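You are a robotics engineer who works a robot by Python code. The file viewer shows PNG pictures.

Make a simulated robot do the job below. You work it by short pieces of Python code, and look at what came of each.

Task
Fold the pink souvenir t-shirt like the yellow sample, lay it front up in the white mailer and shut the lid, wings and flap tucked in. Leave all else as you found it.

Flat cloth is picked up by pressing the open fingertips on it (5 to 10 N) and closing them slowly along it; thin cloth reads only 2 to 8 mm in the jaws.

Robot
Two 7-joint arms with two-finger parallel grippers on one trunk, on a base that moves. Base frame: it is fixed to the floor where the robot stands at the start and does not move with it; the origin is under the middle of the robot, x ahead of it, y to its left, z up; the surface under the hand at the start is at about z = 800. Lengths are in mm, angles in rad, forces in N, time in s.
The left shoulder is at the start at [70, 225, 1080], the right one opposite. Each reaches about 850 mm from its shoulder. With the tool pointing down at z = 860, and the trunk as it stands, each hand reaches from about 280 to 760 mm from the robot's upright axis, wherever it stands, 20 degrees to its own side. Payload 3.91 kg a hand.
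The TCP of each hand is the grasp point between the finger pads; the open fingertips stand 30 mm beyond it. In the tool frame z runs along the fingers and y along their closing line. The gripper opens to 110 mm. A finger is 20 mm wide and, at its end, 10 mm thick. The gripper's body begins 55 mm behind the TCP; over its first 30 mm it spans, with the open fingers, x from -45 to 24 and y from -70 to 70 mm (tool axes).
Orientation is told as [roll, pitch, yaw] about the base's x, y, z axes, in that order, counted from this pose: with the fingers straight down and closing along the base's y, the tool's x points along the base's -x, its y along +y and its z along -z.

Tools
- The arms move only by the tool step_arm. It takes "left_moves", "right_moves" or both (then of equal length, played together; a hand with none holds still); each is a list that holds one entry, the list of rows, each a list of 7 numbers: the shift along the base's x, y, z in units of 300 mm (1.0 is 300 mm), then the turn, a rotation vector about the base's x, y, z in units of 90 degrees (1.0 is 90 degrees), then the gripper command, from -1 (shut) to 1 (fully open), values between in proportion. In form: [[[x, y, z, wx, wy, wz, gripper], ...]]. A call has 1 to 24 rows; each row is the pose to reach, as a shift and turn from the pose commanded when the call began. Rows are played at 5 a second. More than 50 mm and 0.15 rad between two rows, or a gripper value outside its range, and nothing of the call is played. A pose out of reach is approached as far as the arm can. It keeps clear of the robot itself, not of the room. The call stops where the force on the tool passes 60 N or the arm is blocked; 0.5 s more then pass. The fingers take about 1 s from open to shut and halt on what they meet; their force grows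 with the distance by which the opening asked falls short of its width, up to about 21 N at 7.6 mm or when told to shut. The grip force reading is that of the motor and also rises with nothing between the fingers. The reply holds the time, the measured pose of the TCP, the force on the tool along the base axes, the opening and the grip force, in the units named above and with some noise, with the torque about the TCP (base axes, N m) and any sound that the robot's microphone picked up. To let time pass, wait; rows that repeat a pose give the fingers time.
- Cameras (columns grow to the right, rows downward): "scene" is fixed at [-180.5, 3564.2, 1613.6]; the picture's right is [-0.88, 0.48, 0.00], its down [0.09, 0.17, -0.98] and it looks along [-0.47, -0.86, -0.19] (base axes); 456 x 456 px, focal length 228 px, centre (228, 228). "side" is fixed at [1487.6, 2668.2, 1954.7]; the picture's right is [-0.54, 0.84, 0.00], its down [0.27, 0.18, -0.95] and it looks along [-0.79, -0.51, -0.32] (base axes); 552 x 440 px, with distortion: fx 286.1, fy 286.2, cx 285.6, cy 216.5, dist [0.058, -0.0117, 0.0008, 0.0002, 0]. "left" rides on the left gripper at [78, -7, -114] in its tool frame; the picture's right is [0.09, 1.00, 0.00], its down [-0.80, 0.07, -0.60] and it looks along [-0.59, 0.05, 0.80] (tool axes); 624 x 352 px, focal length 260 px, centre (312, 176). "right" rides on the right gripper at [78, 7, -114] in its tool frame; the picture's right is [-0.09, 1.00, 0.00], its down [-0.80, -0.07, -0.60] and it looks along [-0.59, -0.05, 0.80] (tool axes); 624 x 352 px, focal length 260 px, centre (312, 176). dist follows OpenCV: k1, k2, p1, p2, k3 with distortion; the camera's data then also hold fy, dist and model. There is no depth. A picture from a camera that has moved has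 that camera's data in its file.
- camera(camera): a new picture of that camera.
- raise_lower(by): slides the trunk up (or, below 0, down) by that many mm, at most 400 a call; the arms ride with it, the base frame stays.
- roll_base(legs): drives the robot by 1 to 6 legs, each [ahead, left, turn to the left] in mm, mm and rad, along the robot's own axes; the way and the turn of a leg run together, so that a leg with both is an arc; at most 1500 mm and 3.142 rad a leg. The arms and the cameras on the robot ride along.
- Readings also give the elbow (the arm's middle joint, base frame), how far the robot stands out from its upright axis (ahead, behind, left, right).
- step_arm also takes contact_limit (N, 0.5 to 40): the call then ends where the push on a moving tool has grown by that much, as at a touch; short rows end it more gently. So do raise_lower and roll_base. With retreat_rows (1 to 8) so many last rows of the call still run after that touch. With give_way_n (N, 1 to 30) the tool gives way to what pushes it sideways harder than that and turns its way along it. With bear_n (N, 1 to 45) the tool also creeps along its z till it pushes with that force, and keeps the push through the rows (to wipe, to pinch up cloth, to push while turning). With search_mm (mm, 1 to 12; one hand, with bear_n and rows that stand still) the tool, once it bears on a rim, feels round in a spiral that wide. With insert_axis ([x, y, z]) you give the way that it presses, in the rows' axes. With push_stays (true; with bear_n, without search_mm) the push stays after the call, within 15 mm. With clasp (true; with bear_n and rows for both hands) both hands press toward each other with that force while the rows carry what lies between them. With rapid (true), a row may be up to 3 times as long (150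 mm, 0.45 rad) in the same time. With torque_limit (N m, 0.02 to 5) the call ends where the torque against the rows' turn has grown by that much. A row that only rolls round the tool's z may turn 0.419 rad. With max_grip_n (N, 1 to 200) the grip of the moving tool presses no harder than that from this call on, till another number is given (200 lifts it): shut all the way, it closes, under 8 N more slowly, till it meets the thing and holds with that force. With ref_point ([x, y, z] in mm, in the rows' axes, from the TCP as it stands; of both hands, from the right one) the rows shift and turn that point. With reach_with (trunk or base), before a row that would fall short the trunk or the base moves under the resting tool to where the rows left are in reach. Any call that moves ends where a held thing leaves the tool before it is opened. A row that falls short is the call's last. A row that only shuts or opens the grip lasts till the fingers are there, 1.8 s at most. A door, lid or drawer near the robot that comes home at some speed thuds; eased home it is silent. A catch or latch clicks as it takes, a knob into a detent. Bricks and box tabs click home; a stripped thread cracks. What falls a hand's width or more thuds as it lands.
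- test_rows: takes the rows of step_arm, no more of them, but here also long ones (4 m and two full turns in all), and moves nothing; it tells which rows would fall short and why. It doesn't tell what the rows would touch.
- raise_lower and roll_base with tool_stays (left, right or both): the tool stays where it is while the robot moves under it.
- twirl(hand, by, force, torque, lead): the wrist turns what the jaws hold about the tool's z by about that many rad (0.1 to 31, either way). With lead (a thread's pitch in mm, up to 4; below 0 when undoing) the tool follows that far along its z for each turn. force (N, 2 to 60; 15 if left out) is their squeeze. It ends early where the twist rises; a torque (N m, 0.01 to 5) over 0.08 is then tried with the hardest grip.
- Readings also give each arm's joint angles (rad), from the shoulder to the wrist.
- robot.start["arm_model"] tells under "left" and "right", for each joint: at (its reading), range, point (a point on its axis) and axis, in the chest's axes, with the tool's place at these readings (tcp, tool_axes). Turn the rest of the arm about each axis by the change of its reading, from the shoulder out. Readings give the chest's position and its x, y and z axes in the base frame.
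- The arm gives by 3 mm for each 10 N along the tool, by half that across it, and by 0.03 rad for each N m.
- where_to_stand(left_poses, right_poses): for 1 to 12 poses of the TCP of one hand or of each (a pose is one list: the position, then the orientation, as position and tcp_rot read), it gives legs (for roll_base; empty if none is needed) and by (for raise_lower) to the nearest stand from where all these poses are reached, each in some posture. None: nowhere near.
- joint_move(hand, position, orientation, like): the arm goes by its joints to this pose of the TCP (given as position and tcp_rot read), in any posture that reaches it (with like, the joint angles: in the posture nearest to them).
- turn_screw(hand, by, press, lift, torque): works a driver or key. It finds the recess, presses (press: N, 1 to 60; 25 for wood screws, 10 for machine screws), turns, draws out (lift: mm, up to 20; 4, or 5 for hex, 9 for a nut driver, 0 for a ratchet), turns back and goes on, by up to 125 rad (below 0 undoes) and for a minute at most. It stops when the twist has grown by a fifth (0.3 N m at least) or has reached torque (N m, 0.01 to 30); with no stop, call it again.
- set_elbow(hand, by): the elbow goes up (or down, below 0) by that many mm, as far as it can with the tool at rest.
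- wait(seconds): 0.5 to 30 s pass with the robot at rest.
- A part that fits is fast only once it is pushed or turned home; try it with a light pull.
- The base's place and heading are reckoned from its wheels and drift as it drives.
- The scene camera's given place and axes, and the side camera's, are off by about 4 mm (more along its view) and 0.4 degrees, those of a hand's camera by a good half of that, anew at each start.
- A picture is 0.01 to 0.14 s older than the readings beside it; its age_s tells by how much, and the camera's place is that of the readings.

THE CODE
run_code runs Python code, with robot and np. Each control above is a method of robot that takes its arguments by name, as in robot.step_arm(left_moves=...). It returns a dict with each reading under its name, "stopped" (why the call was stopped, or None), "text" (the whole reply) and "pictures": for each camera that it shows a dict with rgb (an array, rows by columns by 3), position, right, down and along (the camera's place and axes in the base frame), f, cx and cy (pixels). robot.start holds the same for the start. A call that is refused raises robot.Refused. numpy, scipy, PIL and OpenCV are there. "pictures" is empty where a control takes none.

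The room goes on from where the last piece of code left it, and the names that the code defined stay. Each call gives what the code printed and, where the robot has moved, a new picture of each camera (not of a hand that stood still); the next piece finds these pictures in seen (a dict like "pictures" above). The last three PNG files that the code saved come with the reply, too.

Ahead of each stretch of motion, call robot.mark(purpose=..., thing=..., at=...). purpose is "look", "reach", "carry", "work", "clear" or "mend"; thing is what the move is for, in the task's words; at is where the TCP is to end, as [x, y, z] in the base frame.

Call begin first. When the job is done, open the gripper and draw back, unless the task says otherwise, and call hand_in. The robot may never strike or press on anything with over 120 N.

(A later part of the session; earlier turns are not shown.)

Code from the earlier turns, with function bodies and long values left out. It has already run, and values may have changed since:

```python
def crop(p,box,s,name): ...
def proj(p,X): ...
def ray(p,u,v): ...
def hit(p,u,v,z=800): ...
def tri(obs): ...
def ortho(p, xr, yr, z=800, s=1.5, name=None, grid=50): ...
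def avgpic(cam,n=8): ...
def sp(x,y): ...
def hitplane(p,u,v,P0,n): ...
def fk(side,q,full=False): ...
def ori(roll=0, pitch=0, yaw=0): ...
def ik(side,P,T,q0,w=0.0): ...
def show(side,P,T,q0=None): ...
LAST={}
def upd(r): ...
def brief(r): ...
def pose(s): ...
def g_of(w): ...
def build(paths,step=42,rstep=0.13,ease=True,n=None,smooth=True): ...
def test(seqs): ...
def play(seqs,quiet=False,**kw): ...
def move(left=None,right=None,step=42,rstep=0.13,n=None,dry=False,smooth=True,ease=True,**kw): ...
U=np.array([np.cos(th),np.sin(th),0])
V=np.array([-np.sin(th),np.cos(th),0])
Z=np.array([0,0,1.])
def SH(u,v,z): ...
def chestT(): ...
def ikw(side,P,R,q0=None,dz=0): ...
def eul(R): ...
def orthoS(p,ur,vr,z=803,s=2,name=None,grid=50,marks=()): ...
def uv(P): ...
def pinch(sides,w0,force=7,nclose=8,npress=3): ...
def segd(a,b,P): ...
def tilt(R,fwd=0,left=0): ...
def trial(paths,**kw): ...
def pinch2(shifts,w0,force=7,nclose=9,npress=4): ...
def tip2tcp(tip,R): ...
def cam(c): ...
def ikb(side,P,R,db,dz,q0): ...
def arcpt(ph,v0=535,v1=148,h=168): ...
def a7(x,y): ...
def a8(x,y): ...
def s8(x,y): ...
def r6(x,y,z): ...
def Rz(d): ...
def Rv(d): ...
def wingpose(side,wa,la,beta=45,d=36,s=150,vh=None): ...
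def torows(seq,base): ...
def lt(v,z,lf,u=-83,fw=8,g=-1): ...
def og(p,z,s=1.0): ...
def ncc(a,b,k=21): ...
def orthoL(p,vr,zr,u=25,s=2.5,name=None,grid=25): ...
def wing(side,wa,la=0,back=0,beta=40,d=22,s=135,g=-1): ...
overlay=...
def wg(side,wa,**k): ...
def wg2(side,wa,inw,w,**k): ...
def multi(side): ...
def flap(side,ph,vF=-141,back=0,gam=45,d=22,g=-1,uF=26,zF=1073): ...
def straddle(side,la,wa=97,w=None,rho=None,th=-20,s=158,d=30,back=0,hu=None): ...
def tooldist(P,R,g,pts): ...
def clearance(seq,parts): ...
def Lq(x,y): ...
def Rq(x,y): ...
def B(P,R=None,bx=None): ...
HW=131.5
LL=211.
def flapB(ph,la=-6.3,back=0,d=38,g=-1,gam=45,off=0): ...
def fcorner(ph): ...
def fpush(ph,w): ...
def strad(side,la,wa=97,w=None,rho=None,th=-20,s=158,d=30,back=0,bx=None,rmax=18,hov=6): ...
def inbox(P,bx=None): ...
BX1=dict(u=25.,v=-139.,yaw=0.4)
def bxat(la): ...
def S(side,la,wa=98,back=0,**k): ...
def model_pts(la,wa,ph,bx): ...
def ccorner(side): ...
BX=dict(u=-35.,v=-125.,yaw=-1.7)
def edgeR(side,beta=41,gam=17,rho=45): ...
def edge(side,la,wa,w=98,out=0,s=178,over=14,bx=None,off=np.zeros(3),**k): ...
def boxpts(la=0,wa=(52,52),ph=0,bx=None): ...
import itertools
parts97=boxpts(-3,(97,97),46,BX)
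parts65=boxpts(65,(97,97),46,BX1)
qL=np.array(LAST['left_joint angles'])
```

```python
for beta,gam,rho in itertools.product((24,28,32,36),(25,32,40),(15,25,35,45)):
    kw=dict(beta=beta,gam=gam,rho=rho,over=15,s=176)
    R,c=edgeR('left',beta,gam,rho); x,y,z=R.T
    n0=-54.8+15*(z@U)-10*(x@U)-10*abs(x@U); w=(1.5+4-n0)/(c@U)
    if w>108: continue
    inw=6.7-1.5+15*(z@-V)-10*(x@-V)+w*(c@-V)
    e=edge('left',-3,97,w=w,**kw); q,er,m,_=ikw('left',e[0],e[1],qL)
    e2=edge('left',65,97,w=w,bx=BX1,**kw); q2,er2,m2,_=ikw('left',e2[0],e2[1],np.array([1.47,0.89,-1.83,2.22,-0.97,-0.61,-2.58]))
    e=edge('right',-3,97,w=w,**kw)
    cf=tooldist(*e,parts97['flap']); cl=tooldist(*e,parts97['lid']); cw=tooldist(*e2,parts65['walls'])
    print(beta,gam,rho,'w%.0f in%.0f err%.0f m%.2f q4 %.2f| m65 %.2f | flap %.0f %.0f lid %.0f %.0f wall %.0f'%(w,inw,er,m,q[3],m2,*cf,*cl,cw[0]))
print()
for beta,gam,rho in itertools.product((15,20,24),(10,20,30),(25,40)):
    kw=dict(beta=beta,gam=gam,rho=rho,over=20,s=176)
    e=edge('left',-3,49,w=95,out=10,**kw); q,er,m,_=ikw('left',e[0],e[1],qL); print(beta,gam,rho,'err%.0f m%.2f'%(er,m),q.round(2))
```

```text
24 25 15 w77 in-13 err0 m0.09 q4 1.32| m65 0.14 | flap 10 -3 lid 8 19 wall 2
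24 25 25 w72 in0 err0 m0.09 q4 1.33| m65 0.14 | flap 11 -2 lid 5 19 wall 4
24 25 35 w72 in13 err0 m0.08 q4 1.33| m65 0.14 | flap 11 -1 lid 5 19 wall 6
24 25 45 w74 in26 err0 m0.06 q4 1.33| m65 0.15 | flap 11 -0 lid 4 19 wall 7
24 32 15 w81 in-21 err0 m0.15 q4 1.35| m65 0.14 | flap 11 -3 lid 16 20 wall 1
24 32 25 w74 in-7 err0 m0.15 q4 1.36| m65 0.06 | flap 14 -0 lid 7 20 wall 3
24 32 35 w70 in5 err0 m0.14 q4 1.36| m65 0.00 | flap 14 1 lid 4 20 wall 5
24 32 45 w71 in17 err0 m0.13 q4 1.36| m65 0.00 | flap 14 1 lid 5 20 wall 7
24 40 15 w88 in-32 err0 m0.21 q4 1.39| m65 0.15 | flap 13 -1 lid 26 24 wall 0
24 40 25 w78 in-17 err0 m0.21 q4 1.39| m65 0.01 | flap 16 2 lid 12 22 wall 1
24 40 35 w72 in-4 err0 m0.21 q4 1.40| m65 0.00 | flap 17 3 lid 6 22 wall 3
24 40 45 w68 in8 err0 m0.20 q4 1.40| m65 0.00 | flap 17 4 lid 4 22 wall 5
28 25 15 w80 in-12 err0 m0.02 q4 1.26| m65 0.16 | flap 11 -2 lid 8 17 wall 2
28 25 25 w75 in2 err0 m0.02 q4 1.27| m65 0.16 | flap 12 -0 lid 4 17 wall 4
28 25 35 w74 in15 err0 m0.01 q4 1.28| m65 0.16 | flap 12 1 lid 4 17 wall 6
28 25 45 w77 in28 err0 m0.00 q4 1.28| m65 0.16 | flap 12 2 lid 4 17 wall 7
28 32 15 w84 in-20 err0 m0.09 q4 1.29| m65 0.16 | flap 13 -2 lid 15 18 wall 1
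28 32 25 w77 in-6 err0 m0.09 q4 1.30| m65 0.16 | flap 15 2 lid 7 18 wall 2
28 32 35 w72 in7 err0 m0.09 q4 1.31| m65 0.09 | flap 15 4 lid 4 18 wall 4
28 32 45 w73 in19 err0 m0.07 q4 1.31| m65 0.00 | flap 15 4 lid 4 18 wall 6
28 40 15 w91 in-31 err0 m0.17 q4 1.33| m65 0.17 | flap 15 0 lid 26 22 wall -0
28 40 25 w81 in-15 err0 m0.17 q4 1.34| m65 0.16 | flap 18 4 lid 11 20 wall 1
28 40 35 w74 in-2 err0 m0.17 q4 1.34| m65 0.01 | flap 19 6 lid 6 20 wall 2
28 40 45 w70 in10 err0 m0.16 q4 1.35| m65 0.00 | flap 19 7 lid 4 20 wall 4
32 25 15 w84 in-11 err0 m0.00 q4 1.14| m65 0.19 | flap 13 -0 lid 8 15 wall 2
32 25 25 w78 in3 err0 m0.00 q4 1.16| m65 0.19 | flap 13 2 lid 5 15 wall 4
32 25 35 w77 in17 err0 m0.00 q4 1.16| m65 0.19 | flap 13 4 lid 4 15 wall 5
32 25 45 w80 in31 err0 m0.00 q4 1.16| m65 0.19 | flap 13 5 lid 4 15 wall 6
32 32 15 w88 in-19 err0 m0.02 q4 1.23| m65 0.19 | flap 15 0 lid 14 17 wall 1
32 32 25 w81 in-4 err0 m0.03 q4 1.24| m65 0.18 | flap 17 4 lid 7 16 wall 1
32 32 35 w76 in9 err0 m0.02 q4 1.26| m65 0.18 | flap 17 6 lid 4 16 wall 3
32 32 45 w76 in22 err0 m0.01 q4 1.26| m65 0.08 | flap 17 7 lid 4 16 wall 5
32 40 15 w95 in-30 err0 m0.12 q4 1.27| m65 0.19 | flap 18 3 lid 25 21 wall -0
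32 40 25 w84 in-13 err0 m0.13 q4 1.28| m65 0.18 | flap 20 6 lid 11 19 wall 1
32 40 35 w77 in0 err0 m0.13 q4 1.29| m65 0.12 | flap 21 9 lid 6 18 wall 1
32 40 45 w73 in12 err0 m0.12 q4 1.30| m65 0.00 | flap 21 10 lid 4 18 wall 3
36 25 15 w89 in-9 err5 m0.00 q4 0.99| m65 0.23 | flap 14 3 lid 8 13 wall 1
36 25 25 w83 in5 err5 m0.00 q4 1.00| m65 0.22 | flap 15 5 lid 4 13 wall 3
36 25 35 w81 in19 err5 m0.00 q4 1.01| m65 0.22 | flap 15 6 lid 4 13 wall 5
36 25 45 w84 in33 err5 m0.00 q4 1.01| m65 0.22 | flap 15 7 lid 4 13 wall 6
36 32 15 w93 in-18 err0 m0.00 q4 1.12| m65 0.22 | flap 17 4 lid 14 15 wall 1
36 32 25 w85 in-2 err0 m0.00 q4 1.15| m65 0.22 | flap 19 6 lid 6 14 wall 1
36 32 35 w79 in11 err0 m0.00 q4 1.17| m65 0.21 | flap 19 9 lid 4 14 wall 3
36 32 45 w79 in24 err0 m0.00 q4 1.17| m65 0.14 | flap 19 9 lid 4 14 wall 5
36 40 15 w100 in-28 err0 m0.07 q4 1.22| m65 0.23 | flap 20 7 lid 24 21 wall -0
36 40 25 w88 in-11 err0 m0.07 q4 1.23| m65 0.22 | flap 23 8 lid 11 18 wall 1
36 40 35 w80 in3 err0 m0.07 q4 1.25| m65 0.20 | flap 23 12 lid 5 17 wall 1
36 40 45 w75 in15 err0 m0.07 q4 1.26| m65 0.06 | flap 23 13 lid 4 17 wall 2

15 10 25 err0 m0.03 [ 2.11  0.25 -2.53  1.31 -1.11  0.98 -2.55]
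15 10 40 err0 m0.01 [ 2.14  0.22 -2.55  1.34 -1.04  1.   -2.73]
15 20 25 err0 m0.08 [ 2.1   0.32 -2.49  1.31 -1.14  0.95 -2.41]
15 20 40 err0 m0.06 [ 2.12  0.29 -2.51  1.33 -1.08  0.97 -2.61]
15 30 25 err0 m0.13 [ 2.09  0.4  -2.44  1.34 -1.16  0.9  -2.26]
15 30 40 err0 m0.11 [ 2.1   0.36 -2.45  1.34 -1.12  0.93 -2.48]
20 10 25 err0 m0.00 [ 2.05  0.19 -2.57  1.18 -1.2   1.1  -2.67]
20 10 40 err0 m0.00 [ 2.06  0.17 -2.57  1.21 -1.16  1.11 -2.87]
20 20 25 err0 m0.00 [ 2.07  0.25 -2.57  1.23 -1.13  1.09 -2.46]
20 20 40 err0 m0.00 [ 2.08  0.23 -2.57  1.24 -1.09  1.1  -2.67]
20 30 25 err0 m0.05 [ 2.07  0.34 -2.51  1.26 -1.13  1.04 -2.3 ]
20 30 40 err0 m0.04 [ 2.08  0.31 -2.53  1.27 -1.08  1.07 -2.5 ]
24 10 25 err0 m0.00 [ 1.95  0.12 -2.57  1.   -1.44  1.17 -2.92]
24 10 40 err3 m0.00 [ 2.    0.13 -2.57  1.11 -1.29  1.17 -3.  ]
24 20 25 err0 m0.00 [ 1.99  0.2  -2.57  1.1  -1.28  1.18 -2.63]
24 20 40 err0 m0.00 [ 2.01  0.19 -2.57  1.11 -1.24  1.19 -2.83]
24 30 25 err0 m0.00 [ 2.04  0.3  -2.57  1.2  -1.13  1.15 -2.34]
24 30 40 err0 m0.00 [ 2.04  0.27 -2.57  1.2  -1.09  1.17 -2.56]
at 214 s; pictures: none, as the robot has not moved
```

```python
def fpts(w):
    """front finger (at -y'), points along its edges in (x,c,z) coordinates"""
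    P=[]
    for x in (-9.5,9.5):
        for z in np.arange(-30,30.1,1.5):
            t=16 if z<13 else (10 if z<26 else 10-(4-np.sqrt(max(0,16-(z-26)**2))))
            P+=[(x,-w/2,z),(x,-w/2-t,z)]
    return np.array(P)
def handR(side,th,lean=45,rho=0):
    sg=1 if side=='left' else -1
    R=Rz(sg*th)@tilt(ori(0,0,6.8+90*sg),0,-lean*sg); x,y,z=R.T
    c=Rz(sg*th)@U; r=np.radians(rho)
    c2=c*np.cos(r)+x*np.sin(r); x2=x*np.cos(r)-c*np.sin(r)
    return np.stack([x2,np.cross(z,x2),z],1),c2
def flank(side,la,wa,th,lean=45,rho=0,w=87,dt=32,s=160,gap=0,bx=None):
    """middle of the front fingertip's upper end edge at depth dt on the wing; finger just touching the wing's outer face or free edge"""
    sg=1 if side=='left' else -1; R,c=handR(side,th,lean,rho); x,y,z=R.T
    ed=Rv(-la)@Rz(sg*wa)@(sg*V); en=Rv(-la)@Rz(sg*wa)@U; es=Rv(-la)@Z
    F=fpts(w); F=F[:,0:1]*x+F[:,1:2]*c+F[:,2:3]*z; ref=9.5*x+(-w/2-4)*c+29*z; F=F-ref
    dd=F@ed+dt; ok=dd<=55.5; nn=(F@en)[ok].min()
    P=sg*HW*V+ed*dt+es*s+en*(1.5-nn+gap)-ref
    return (*B(P,R,bx),g_of(w))
for s in ('left','right'): print(s,np.round(handR(s,-20)[0]-Rz(-2.7)@pose(s)[1],2).max())
for lean in (45,35):
  for s in ('left','right'):
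    q=np.array(LAST[s+'_joint angles'])
    for la,wa,th,gap in ((-3,50,-20,20),(-3,50,10,20),(-3,50,40,16),(-3,50,68,12),(-3,50,68,0),(-3,70,68,0),(-3,85,55,0),(-3,97,40,0),(5,97,20,0),(15,97,0,0)):
        e=flank(s,la,wa,th,lean,gap=gap); q,er,m,pts=ikw(s,e[0],e[1],q)
        print(lean,s,la,wa,th,inbox(e[0]),np.round(q,2),round(er,1),round(m,2),{k:v.replace('@0','') for k,v in clearance([e],boxpts(la,(wa,wa),46)).items() if k not in ('walls','wing'+('R' if s=='left' else 'L'))})
```

```text
left 0.01
right 0.01
45 left -3 50 -20 [ 52.6 179.  174.1] [ 1.93  0.61 -2.37  1.19 -0.68  1.23 -2.59] 0.0 0.2 {'lid': 'f40 b86', 'flap': 'f66 b89', 'wingL': 'f20 b70'}
45 left -3 50 10 [ 42.1 206.4 174. ] [ 1.67  1.05 -1.79  1.52 -0.89  0.66 -2.32] 0.0 0.57 {'lid': 'f43 b96', 'flap': 'f69 b93', 'wingL': 'f20 b58'}
45 left -3 50 40 [ 20.5 224.6 173.9] [ 1.22  1.33 -1.27  1.9  -0.81  0.17 -1.88] 0.0 0.61 {'lid': 'f42 b93', 'flap': 'f68 b77', 'wingL': 'f17 b46'}
45 left -3 50 68 [ -1.7 232.4 173.7] [ 0.9   1.41 -0.98  2.17 -0.78 -0.32 -1.43] 0.0 0.34 {'lid': 'f44 b79', 'flap': 'f64 b58', 'wingL': 'f13 b35'}
45 left -3 50 68 [ -9.4 223.2 174.1] [ 0.89  1.41 -0.97  2.21 -0.79 -0.34 -1.4 ] 0.0 0.31 {'lid': 'f37 b81', 'flap': 'f61 b54', 'wingL': 'f1 b38'}
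45 left -3 70 68 [-24.6 209.2 174.9] [ 0.86  1.41 -0.95  2.27 -0.8  -0.38 -1.36] 0.0 0.24 {'lid': 'f35 b89', 'flap': 'f62 b56', 'wingL': 'f1 b43'}
45 left -3 85 55 [-18.  194.7 175.2] [ 0.94  1.39 -1.02  2.19 -0.78 -0.18 -1.57] 0.0 0.32 {'lid': 'f33 b88', 'flap': 'f60 b58', 'wingL': 'f1 b47'}
45 left -3 97 40 [ -4.9 182.9 175.3] [ 1.15  1.33 -1.21  2.04 -0.8   0.06 -1.79] 0.0 0.47 {'lid': 'f30 b78', 'flap': 'f57 b56', 'wingL': 'f0 b52'}
45 left 5 97 20 [-10.6 172.  170.4] [ 1.38  1.24 -1.46  1.89 -0.86  0.35 -2.08] 0.0 0.61 {'lid': 'f30 b64', 'flap': 'f52 b53', 'wingL': 'f1 b58'}
45 left 15 97 0 [-24.9 157.5 160. ] [ 1.61  1.11 -1.74  1.75 -0.91  0.61 -2.36] 0.0 0.55 {'lid': 'f29 b53', 'flap': 'f46 b55', 'wingL': 'f2 b51'}
45 right -3 50 -20 [  52.6 -179.   174.1] [ 1.88  0.66 -2.21  1.28 -0.78  1.08 -2.55] 0.0 0.35 {'lid': 'f37 b83', 'flap': 'f64 b87', 'wingR': 'f20 b70'}
45 right -3 50 10 [  42.1 -206.4  174. ] [ 1.59  1.07 -1.68  1.64 -0.88  0.54 -2.21] 0.0 0.59 {'lid': 'f40 b93', 'flap': 'f67 b90', 'wingR': 'f20 b58'}
45 right -3 50 40 [  20.5 -224.6  173.9] [ 1.17  1.31 -1.23  2.   -0.8   0.04 -1.77] 0.0 0.51 {'lid': 'f39 b91', 'flap': 'f66 b74', 'wingR': 'f17 b46'}
45 right -3 50 68 [  -1.7 -232.4  173.7] [ 1.02  1.34 -1.09  2.24 -0.84 -0.46 -1.29] 0.0 0.27 {'lid': 'f41 b78', 'flap': 'f62 b56', 'wingR': 'f13 b35'}
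45 right -3 50 68 [  -9.4 -223.2  174.1] [ 1.03  1.33 -1.11  2.27 -0.86 -0.49 -1.26] 0.0 0.24 {'lid': 'f34 b80', 'flap': 'f59 b52', 'wingR': 'f1 b38'}
45 right -3 70 68 [ -24.6 -209.2  174.9] [ 1.06  1.31 -1.13  2.33 -0.88 -0.53 -1.2 ] 0.0 0.19 {'lid': 'f33 b88', 'flap': 'f61 b54', 'wingR': 'f1 b43'}
45 right -3 85 55 [ -18.  -194.7  175.2] [ 1.02  1.31 -1.09  2.25 -0.82 -0.33 -1.44] 0.0 0.26 {'lid': 'f32 b86', 'flap': 'f59 b57', 'wingR': 'f1 b47'}
45 right -3 97 40 [  -4.9 -182.9  175.3] [ 1.14  1.27 -1.21  2.12 -0.81 -0.08 -1.68] 0.0 0.39 {'lid': 'f30 b76', 'flap': 'f56 b54', 'wingR': 'f0 b52'}
45 right 5 97 20 [ -10.6 -172.   170.4] [ 1.33  1.21 -1.4   1.98 -0.84  0.23 -1.97] 0.0 0.54 {'lid': 'f30 b61', 'flap': 'f50 b50', 'wingR': 'f1 b58'}
45 right 15 97 0 [ -24.9 -157.5  160. ] [ 1.53  1.1  -1.64  1.84 -0.88  0.49 -2.24] 0.0 0.59 {'lid': 'f28 b50', 'flap': 'f44 b52', 'wingR': 'f2 b51'}
35 left -3 50 -20 [ 51.6 176.4 178.6] [ 1.99  0.59 -2.34  1.25 -0.86  1.06 -2.66] 0.0 0.23 {'lid': 'f40 b76', 'flap': 'f64 b79', 'wingL': 'f20 b63'}
35 left -3 50 10 [ 42.7 203.8 178.5] [ 1.8   0.97 -1.89  1.53 -0.99  0.58 -2.28] 0.0 0.47 {'lid': 'f43 b86', 'flap': 'f68 b79', 'wingL': 'f20 b53'}
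35 left -3 50 40 [ 22.6 222.8 178.4] [ 1.55  1.22 -1.55  1.85 -0.98  0.15 -1.8 ] 0.0 0.48 {'lid': 'f42 b83', 'flap': 'f65 b64', 'wingL': 'f17 b44'}
35 left -3 50 68 [  1.2 231.7 178.2] [ 1.47  1.3  -1.45  2.08 -1.02 -0.22 -1.27] 0.0 0.43 {'lid': 'f44 b70', 'flap': 'f61 b48', 'wingL': 'f13 b35'}
35 left -3 50 68 [ -6.5 222.5 178.6] [ 1.48  1.3  -1.46  2.12 -1.03 -0.24 -1.23] 0.0 0.39 {'lid': 'f37 b72', 'flap': 'f57 b42', 'wingL': 'f2 b38'}
35 left -3 70 68 [-21.9 208.2 179.4] [ 1.49  1.3  -1.47  2.19 -1.04 -0.27 -1.17] 0.0 0.33 {'lid': 'f35 b80', 'flap': 'f57 b41', 'wingL': 'f1 b42'}
35 left -3 85 55 [-15.6 194.3 179.7] [ 1.47  1.28 -1.45  2.12 -1.   -0.13 -1.41] 0.0 0.39 {'lid': 'f33 b79', 'flap': 'f56 b44', 'wingL': 'f1 b45'}
35 left -3 97 40 [ -3.1 180.9 179.8] [ 1.53  1.21 -1.52  1.99 -0.98  0.06 -1.67] 0.0 0.49 {'lid': 'f30 b69', 'flap': 'f52 b42', 'wingL': 'f1 b49'}
35 left 5 97 20 [ -9.6 169.3 174.9] [ 1.63  1.15 -1.65  1.88 -0.99  0.3  -2.  ] 0.0 0.48 {'lid': 'f30 b55', 'flap': 'f45 b38', 'wingL': 'f1 b53'}
35 left 15 97 0 [-24.9 154.5 164.6] [ 1.75  1.04 -1.83  1.78 -1.    0.51 -2.3 ] 0.0 0.46 {'lid': 'f28 b44', 'flap': 'f40 b42', 'wingL': 'f2 b44'}
35 right -3 50 -20 [  51.6 -176.4  178.6] [ 1.95  0.62 -2.2   1.34 -0.9   0.94 -2.57] 0.0 0.36 {'lid': 'f37 b74', 'flap': 'f62 b76', 'wingR': 'f20 b63'}
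35 right -3 50 10 [  42.7 -203.8  178.5] [ 1.75  0.98 -1.8   1.63 -0.98  0.47 -2.16] 0.0 0.48 {'lid': 'f40 b83', 'flap': 'f65 b76', 'wingR': 'f20 b53'}
35 right -3 50 40 [  22.6 -222.8  178.4] [ 1.54  1.2  -1.53  1.94 -0.98  0.05 -1.66] 0.0 0.49 {'lid': 'f39 b81', 'flap': 'f63 b61', 'wingR': 'f17 b44'}
35 right -3 50 68 [   1.2 -231.7  178.2] [ 1.56  1.22 -1.55  2.15 -1.05 -0.31 -1.09] 0.0 0.36 {'lid': 'f41 b69', 'flap': 'f59 b45', 'wingR': 'f13 b35'}
35 right -3 50 68 [  -6.5 -222.5  178.6] [ 1.58  1.21 -1.56  2.18 -1.06 -0.33 -1.04] 0.0 0.33 {'lid': 'f34 b70', 'flap': 'f55 b40', 'wingR': 'f2 b38'}
35 right -3 70 68 [ -21.9 -208.2  179.4] [ 1.62  1.19 -1.6   2.24 -1.08 -0.36 -0.97] 0.0 0.27 {'lid': 'f33 b79', 'flap': 'f55 b40', 'wingR': 'f1 b42'}
35 right -3 85 55 [ -15.6 -194.3  179.7] [ 1.54  1.2  -1.52  2.18 -1.02 -0.22 -1.24] 0.0 0.34 {'lid': 'f32 b77', 'flap': 'f55 b42', 'wingR': 'f1 b45'}
35 right -3 97 40 [  -3.1 -180.9  179.8] [ 1.54  1.16 -1.53  2.06 -0.98 -0.04 -1.53] 0.0 0.45 {'lid': 'f30 b67', 'flap': 'f51 b39', 'wingR': 'f1 b49'}
35 right 5 97 20 [  -9.6 -169.3  174.9] [ 1.6   1.11 -1.61  1.95 -0.97  0.2  -1.86] 0.0 0.5 {'lid': 'f30 b52', 'flap': 'f43 b35', 'wingR': 'f1 b53'}
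35 right 15 97 0 [ -24.9 -154.5  164.6] [ 1.69  1.01 -1.76  1.86 -0.98  0.41 -2.16] 0.0 0.49 {'lid': 'f27 b41', 'flap': 'f37 b39', 'wingR': 'f2 b44'}
at 214 s; pictures: none, as the robot has not moved
```

```python
LN=42
PL,RL=pose('left'); PR,RR=pose('right'); g=g_of(87)
rel={'left':[(PL+1.5*U+6*V,RL,g),(PL+4*U+11.5*V,RL,g),(PL+12*U+22*V,RL,g)],
     'right':[(PR-0.7*V,RR,g),(PR+0.5*U-2*V,RR,g),(PR+7*U-14*V,RR,g)]}
sw={s:[flank(s,-3,50,th,LN,gap=gp,dt=dt) for th,gp,dt in ((0,18,18),(25,19,26),(50,17,32),(72,13,32))] for s in rel}
s1=build(rel,step=6); 
path={s:rel[s]+sw[s] for s in rel}
s2,t=trial(path,step=30,rstep=0.13); print(len(s2['left']),t)
# slow release rows, then the swing
k0={s:int(np.argmin([np.linalg.norm(e[0]-rel[s][-1][0]) for e in s2[s]])) for s in rel}; k=max(k0.values()); print(k0)
seq={s:s1[s][:-1]+s2[s][k+ (0 if k else 0):] for s in rel}
for s in seq:
    print(s,[tuple(inbox(e[0])) for e in seq[s][:9]].__repr__().replace('np.float64',''))
    print(clearance(seq[s][len(s1[s])-1:],boxpts(-3,(50,52),46)))
```

```text
15 every row is in reach
{'left': 1, 'right': 1}
left [((41.4), (149.2), (172.7)), ((42.9), (154.6), (172.7)), ((45.4), (159.6), (172.7)), ((48.3), (164.2), (172.7)), ((51.0), (167.5), (172.7)), ((53.7), (174.0), (172.9)), ((55.3), (179.3), (173.7)), ((56.1), (183.0), (174.6)), ((56.5), (188.3), (175.0))]
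{'lid': 'f28@0 b74@13', 'flap': 'f59@0 b53@13', 'wingL': 'f12@0 b33@13', 'wingR': 'f280@0 b309@13', 'walls': 'f146@0 b190@13'}
right [((64.4), (-138.0), (175.7)), ((64.5), (-138.7), (175.7)), ((65.2), (-140.3), (175.7)), ((67.5), (-144.3), (175.7)), ((70.4), (-149.1), (175.7)), ((70.4), (-160.2), (175.6)), ((66.1), (-171.5), (175.3)), ((60.7), (-180.3), (175.0)), ((55.4), (-188.9), (174.9))]
{'lid': 'f20@0 b72@13', 'flap': 'f51@0 b51@13', 'wingL': 'f267@0 b309@13', 'wingR': 'f15@13 b33@13', 'walls': 'f148@3 b190@13'}
at 214 s; pictures: scene, side
```

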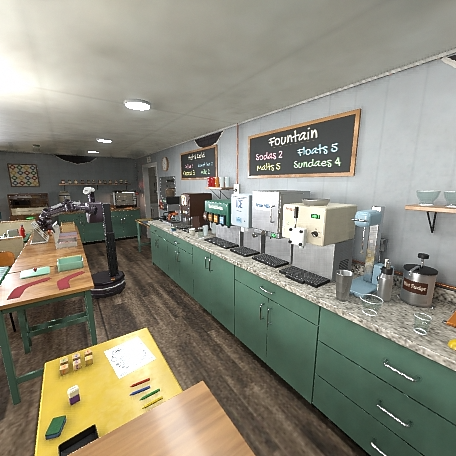

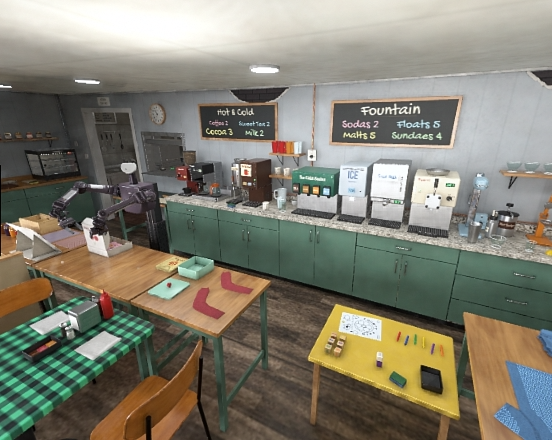

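```python
robot.mark(purpose='mend',thing='wings of the white mailer',at=[float(x) for x in seq['right'][-1][0]])
r=play(seq)
pr=avgpic('right',3); pl=avgpic('left',3)
M=model_pts(-3,50,46,BX)
overlay(pr,M,(0,0,624,352),2,'r.png'); overlay(pl,M,(0,0,624,352),2,'l.png')
crop(avgpic('side',8),(40,180,180,280),9,'c.png')
```

```text
t 218.0 stopped None
left [ 398.8  231.6 1037.6] [ -0.4  42.1 167.1] F [-0.1, 0.5, -0.1] w 86.7 g 0.1 q [ 1.86  1.36 -1.96  2.19 -0.78 -0.33 -1.21] el [   6.  456. 1273.]
right [ 440.3 -230.  1035.8] [   0.2   42.1 -156.8] F [-0.9, -0.5, -0.7] w 86.6 g 0.0 q [ 1.85  1.27 -1.96  2.24 -0.81 -0.44 -1.05] el [ 143. -556. 1279.]
base [-84.9, -72.8, 0.112] chest [-80.5, -71.4, 1258.1]
at 218 s; pictures: scene, right, left, side, r.png, l.png, c.png
```

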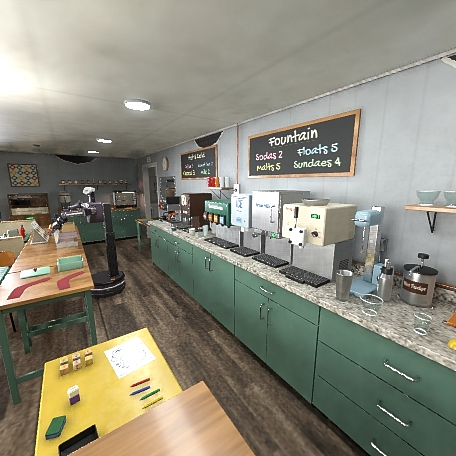

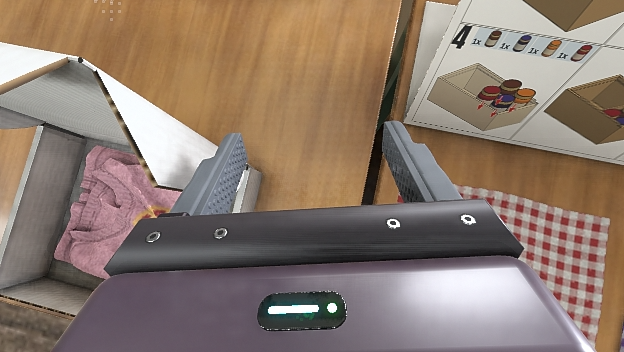

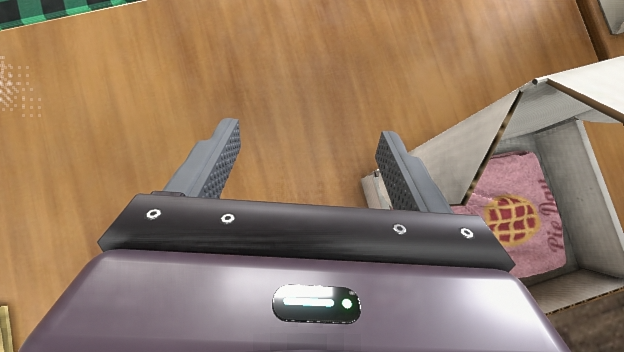

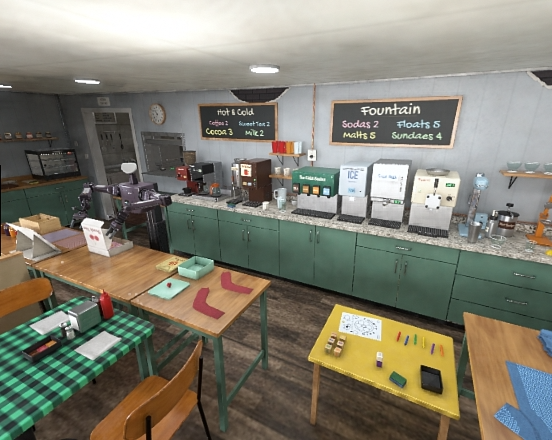

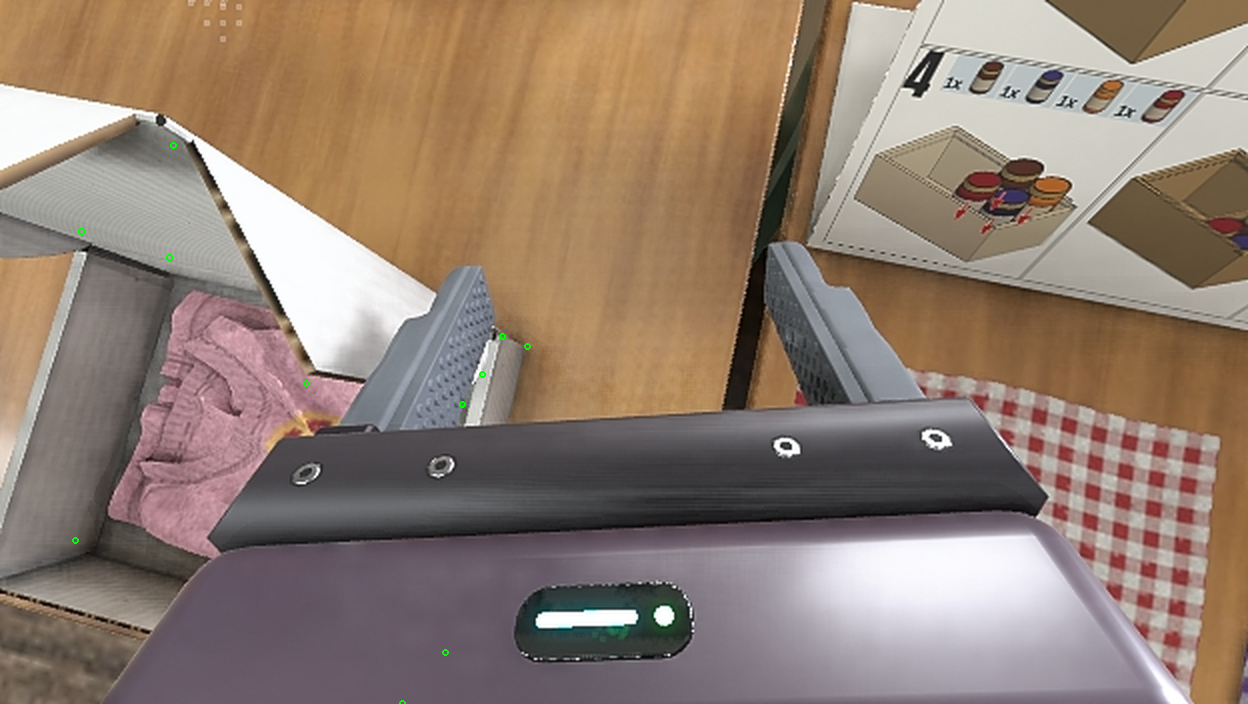

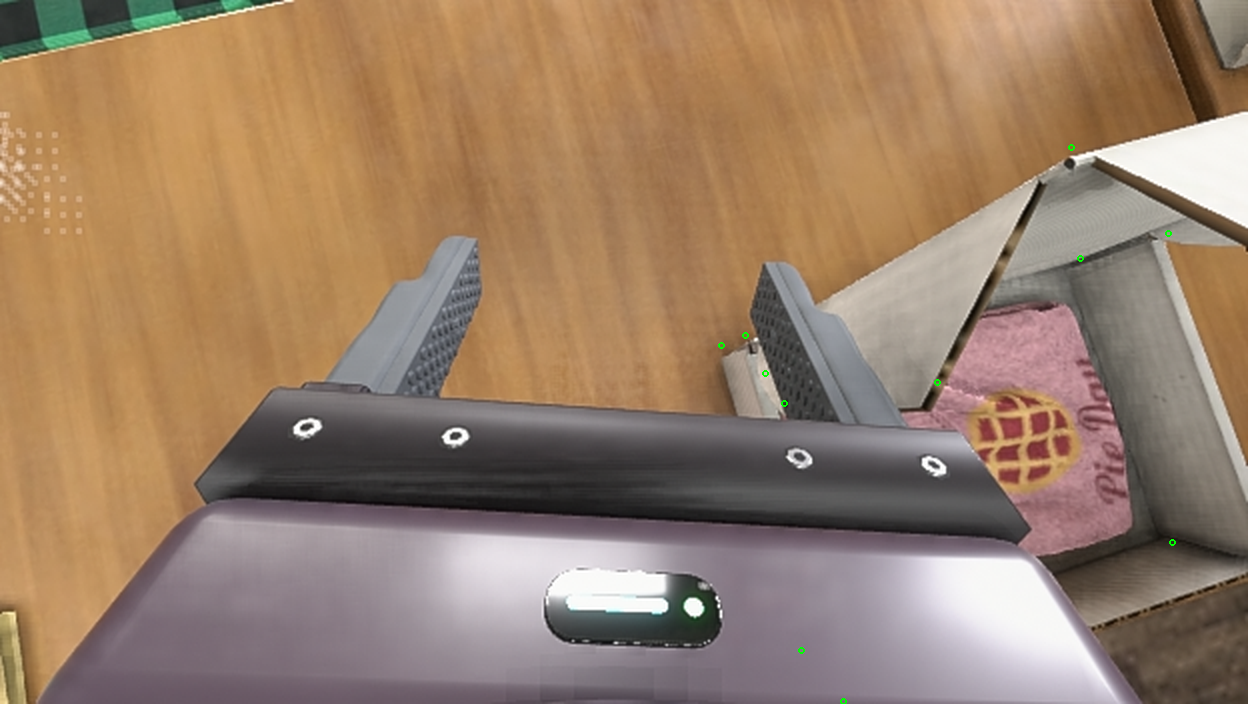

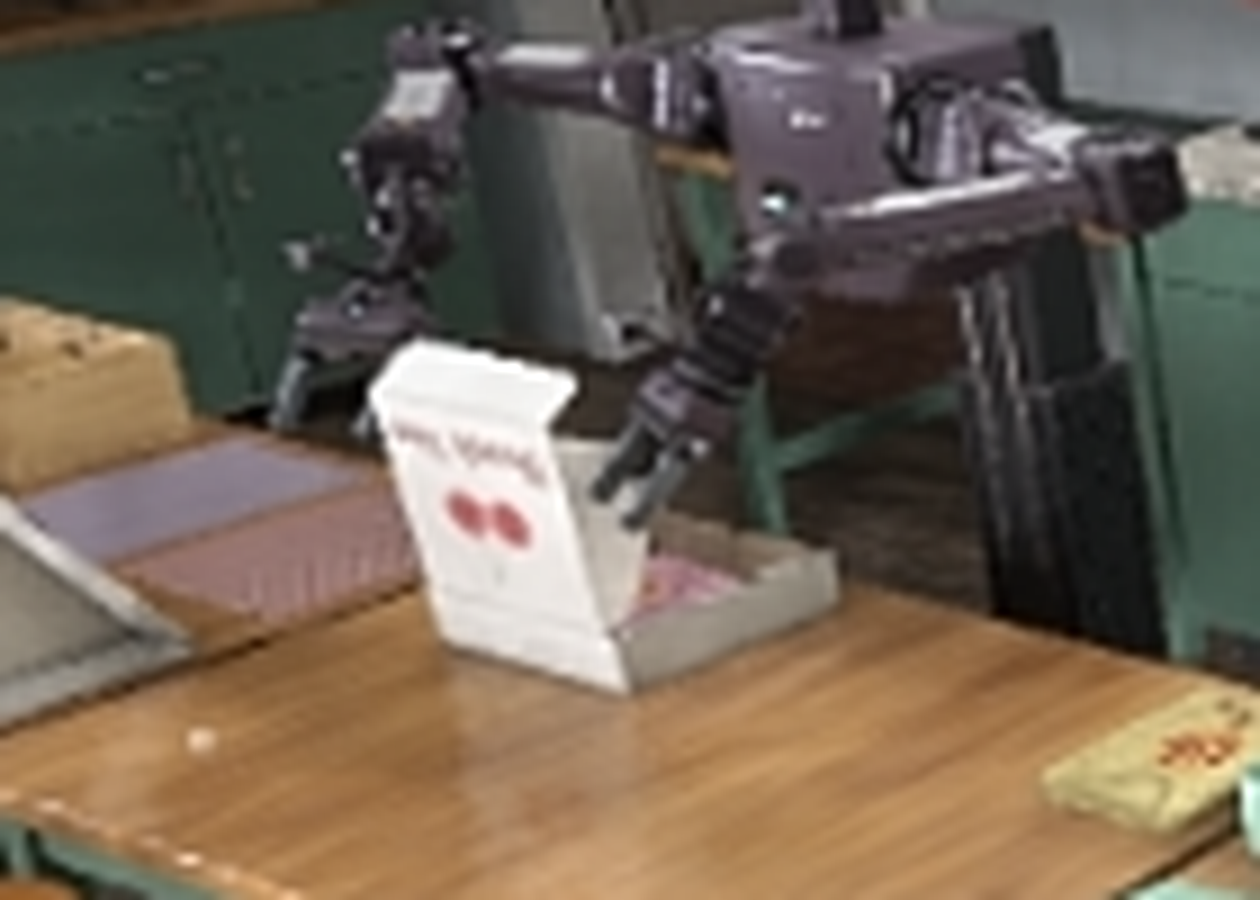

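```python
for n,(a,b,z) in dict(lidc=(161,120,1075),wtop=(192,141,1066),wout=(312,371,1058),hinge=(497,331,864),bot=(527,345,800),farin=(88,252,864)).items():
    print('R',n,inbox(hit(pr,a/2,b/2,z)))
for n,(a,b,z) in dict(lidc=(1070,163,1075),wtop=(1042,183,1066),wout=(928,408,1058),hinge=(752,348,864),bot=(722,355,800),farin=(1153,238,864)).items():
    print('L',n,inbox(hit(pl,a/2,b/2,z)))
print([uv(hit(pl,a/2,b/2,864)) for a,b in ((1095,628),(1240,574))],[uv(hit(pr,a/2,b/2,864)) for a,b in ((5,592),(145,633))])
crop(pr,(40,40,300,230),4.5,'r.png'); crop(pl,(330,50,590,240),4.5,'l.png')
```

```text
R lidc [  15.2 -129.6  213. ]
R wtop [  14.9 -128.1  204. ]
R wout [ -28.9 -165.9  196. ]
R hinge [   2.1 -141.2    2. ]
R bot [   1.4 -144.4  -62. ]
R farin [-12.2 133.5   2. ]
L lidc [  7.3 135.4 213. ]
L wtop [  6.5 133.8 204. ]
L wout [-37.1 169.6 196. ]
L hinge [ -8.5 144.    2. ]
L bot [ -6.5 146.5 -62. ]
L farin [  -0.9 -131.3    2. ]
[array([-255.3, -133.1,  864. ]), array([-252.5, -233.7,  864. ])] [array([-257. ,   -6.5,  864. ]), array([-258.3, -101.3,  864. ])]
at 218 s; pictures: r.png, l.png
```

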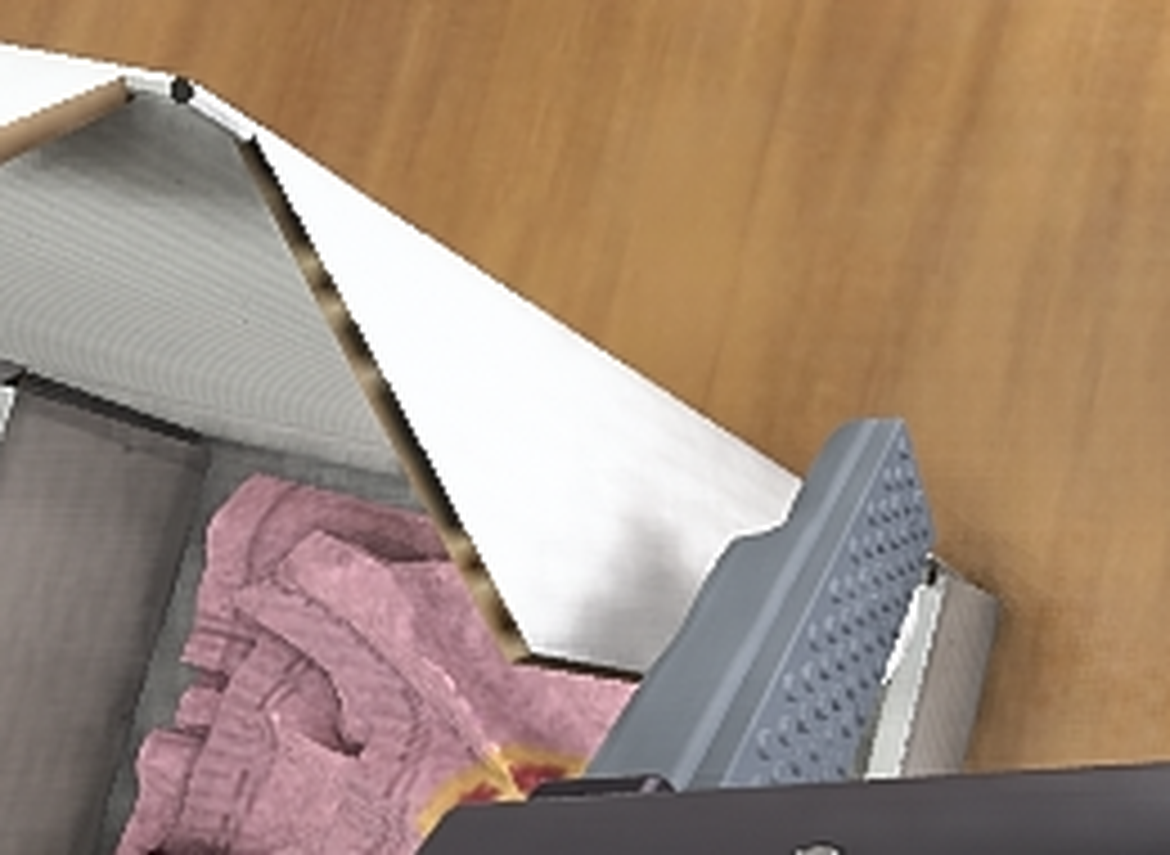

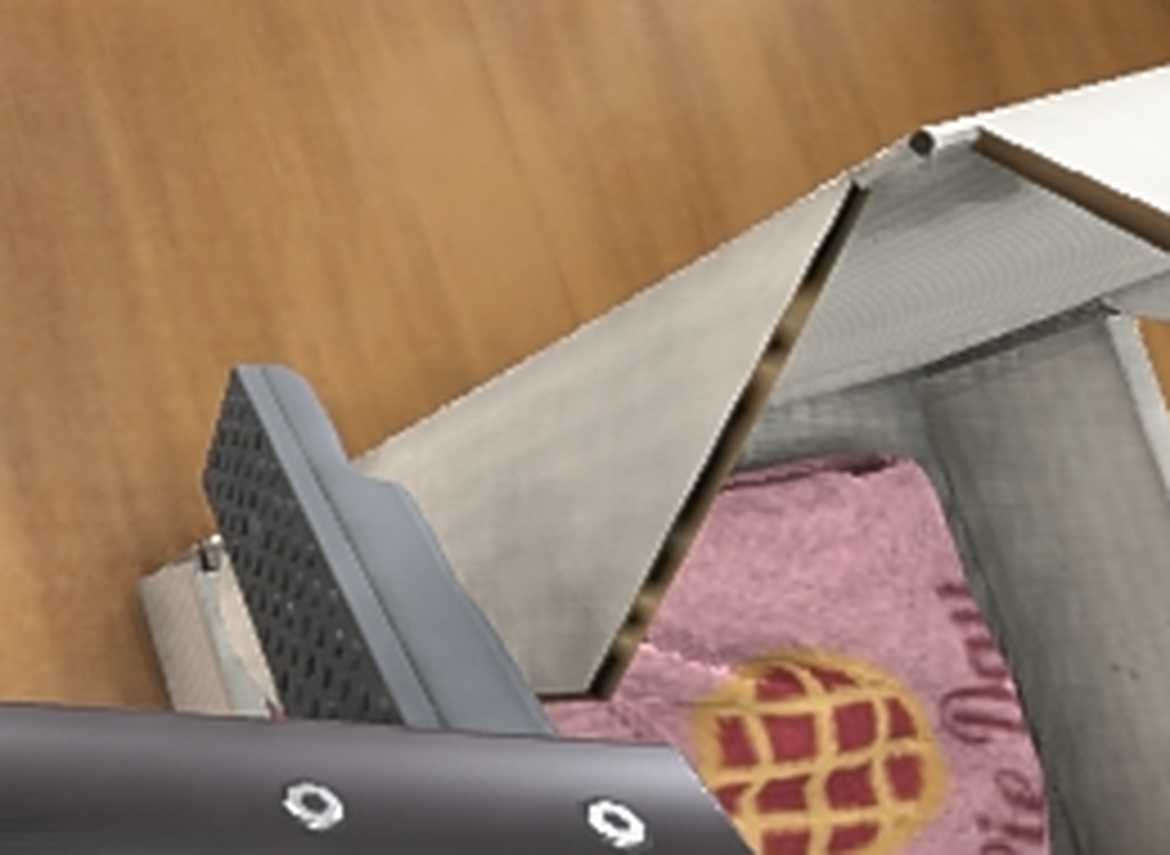

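```python
BX=dict(u=-38.,v=-122.7,yaw=0.1)
A={s:[flank(s,-4,wa,th,LN,dt=dt) for wa,th,dt in ((50,72,31),(60,72,31),(70,70,32),(80,63,33),(90,52,33),(99,38,33))] for s in ('left','right')}
sq,t=trial(A,step=7,rstep=0.1); print(len(sq['left']),t)
if 'short' not in t:
    robot.mark(purpose='work',thing='wings of the white mailer',at=[float(x) for x in A['right'][-1][0]])
    r=play(sq)
    pr=avgpic('right',3); pl=avgpic('left',3)
    M=model_pts(-4,99,46,BX)
    overlay(pr,M,(0,0,624,352),2,'r.png'); overlay(pl,M,(0,0,624,352),2,'l.png')
    crop(avgpic('side',8),(40,180,180,280),9,'c.png')
```

```text
13 every row is in reach
t 221.0 stopped None
left [ 395.4  180.7 1039.5] [1.000e-01 4.190e+01 1.347e+02] F [-0.4, 3.9, 0.2] w 86.0 g 0.0 q [ 1.87  1.3  -1.98  2.07 -0.7   0.11 -1.68] el [  23.  453. 1279.]
right [ 436.6 -179.3 1040.4] [   0.7   42.1 -120.9] F [-0.2, -3.2, -1.3] w 86.0 g 0.1 q [ 1.85  1.22 -1.97  2.09 -0.67  0.04 -1.61] el [ 157. -550. 1282.]
base [-84.9, -72.8, 0.112] chest [-79.6, -71.7, 1257.8]
at 221 s; pictures: scene, right, left, side, r.png, l.png, c.png
```

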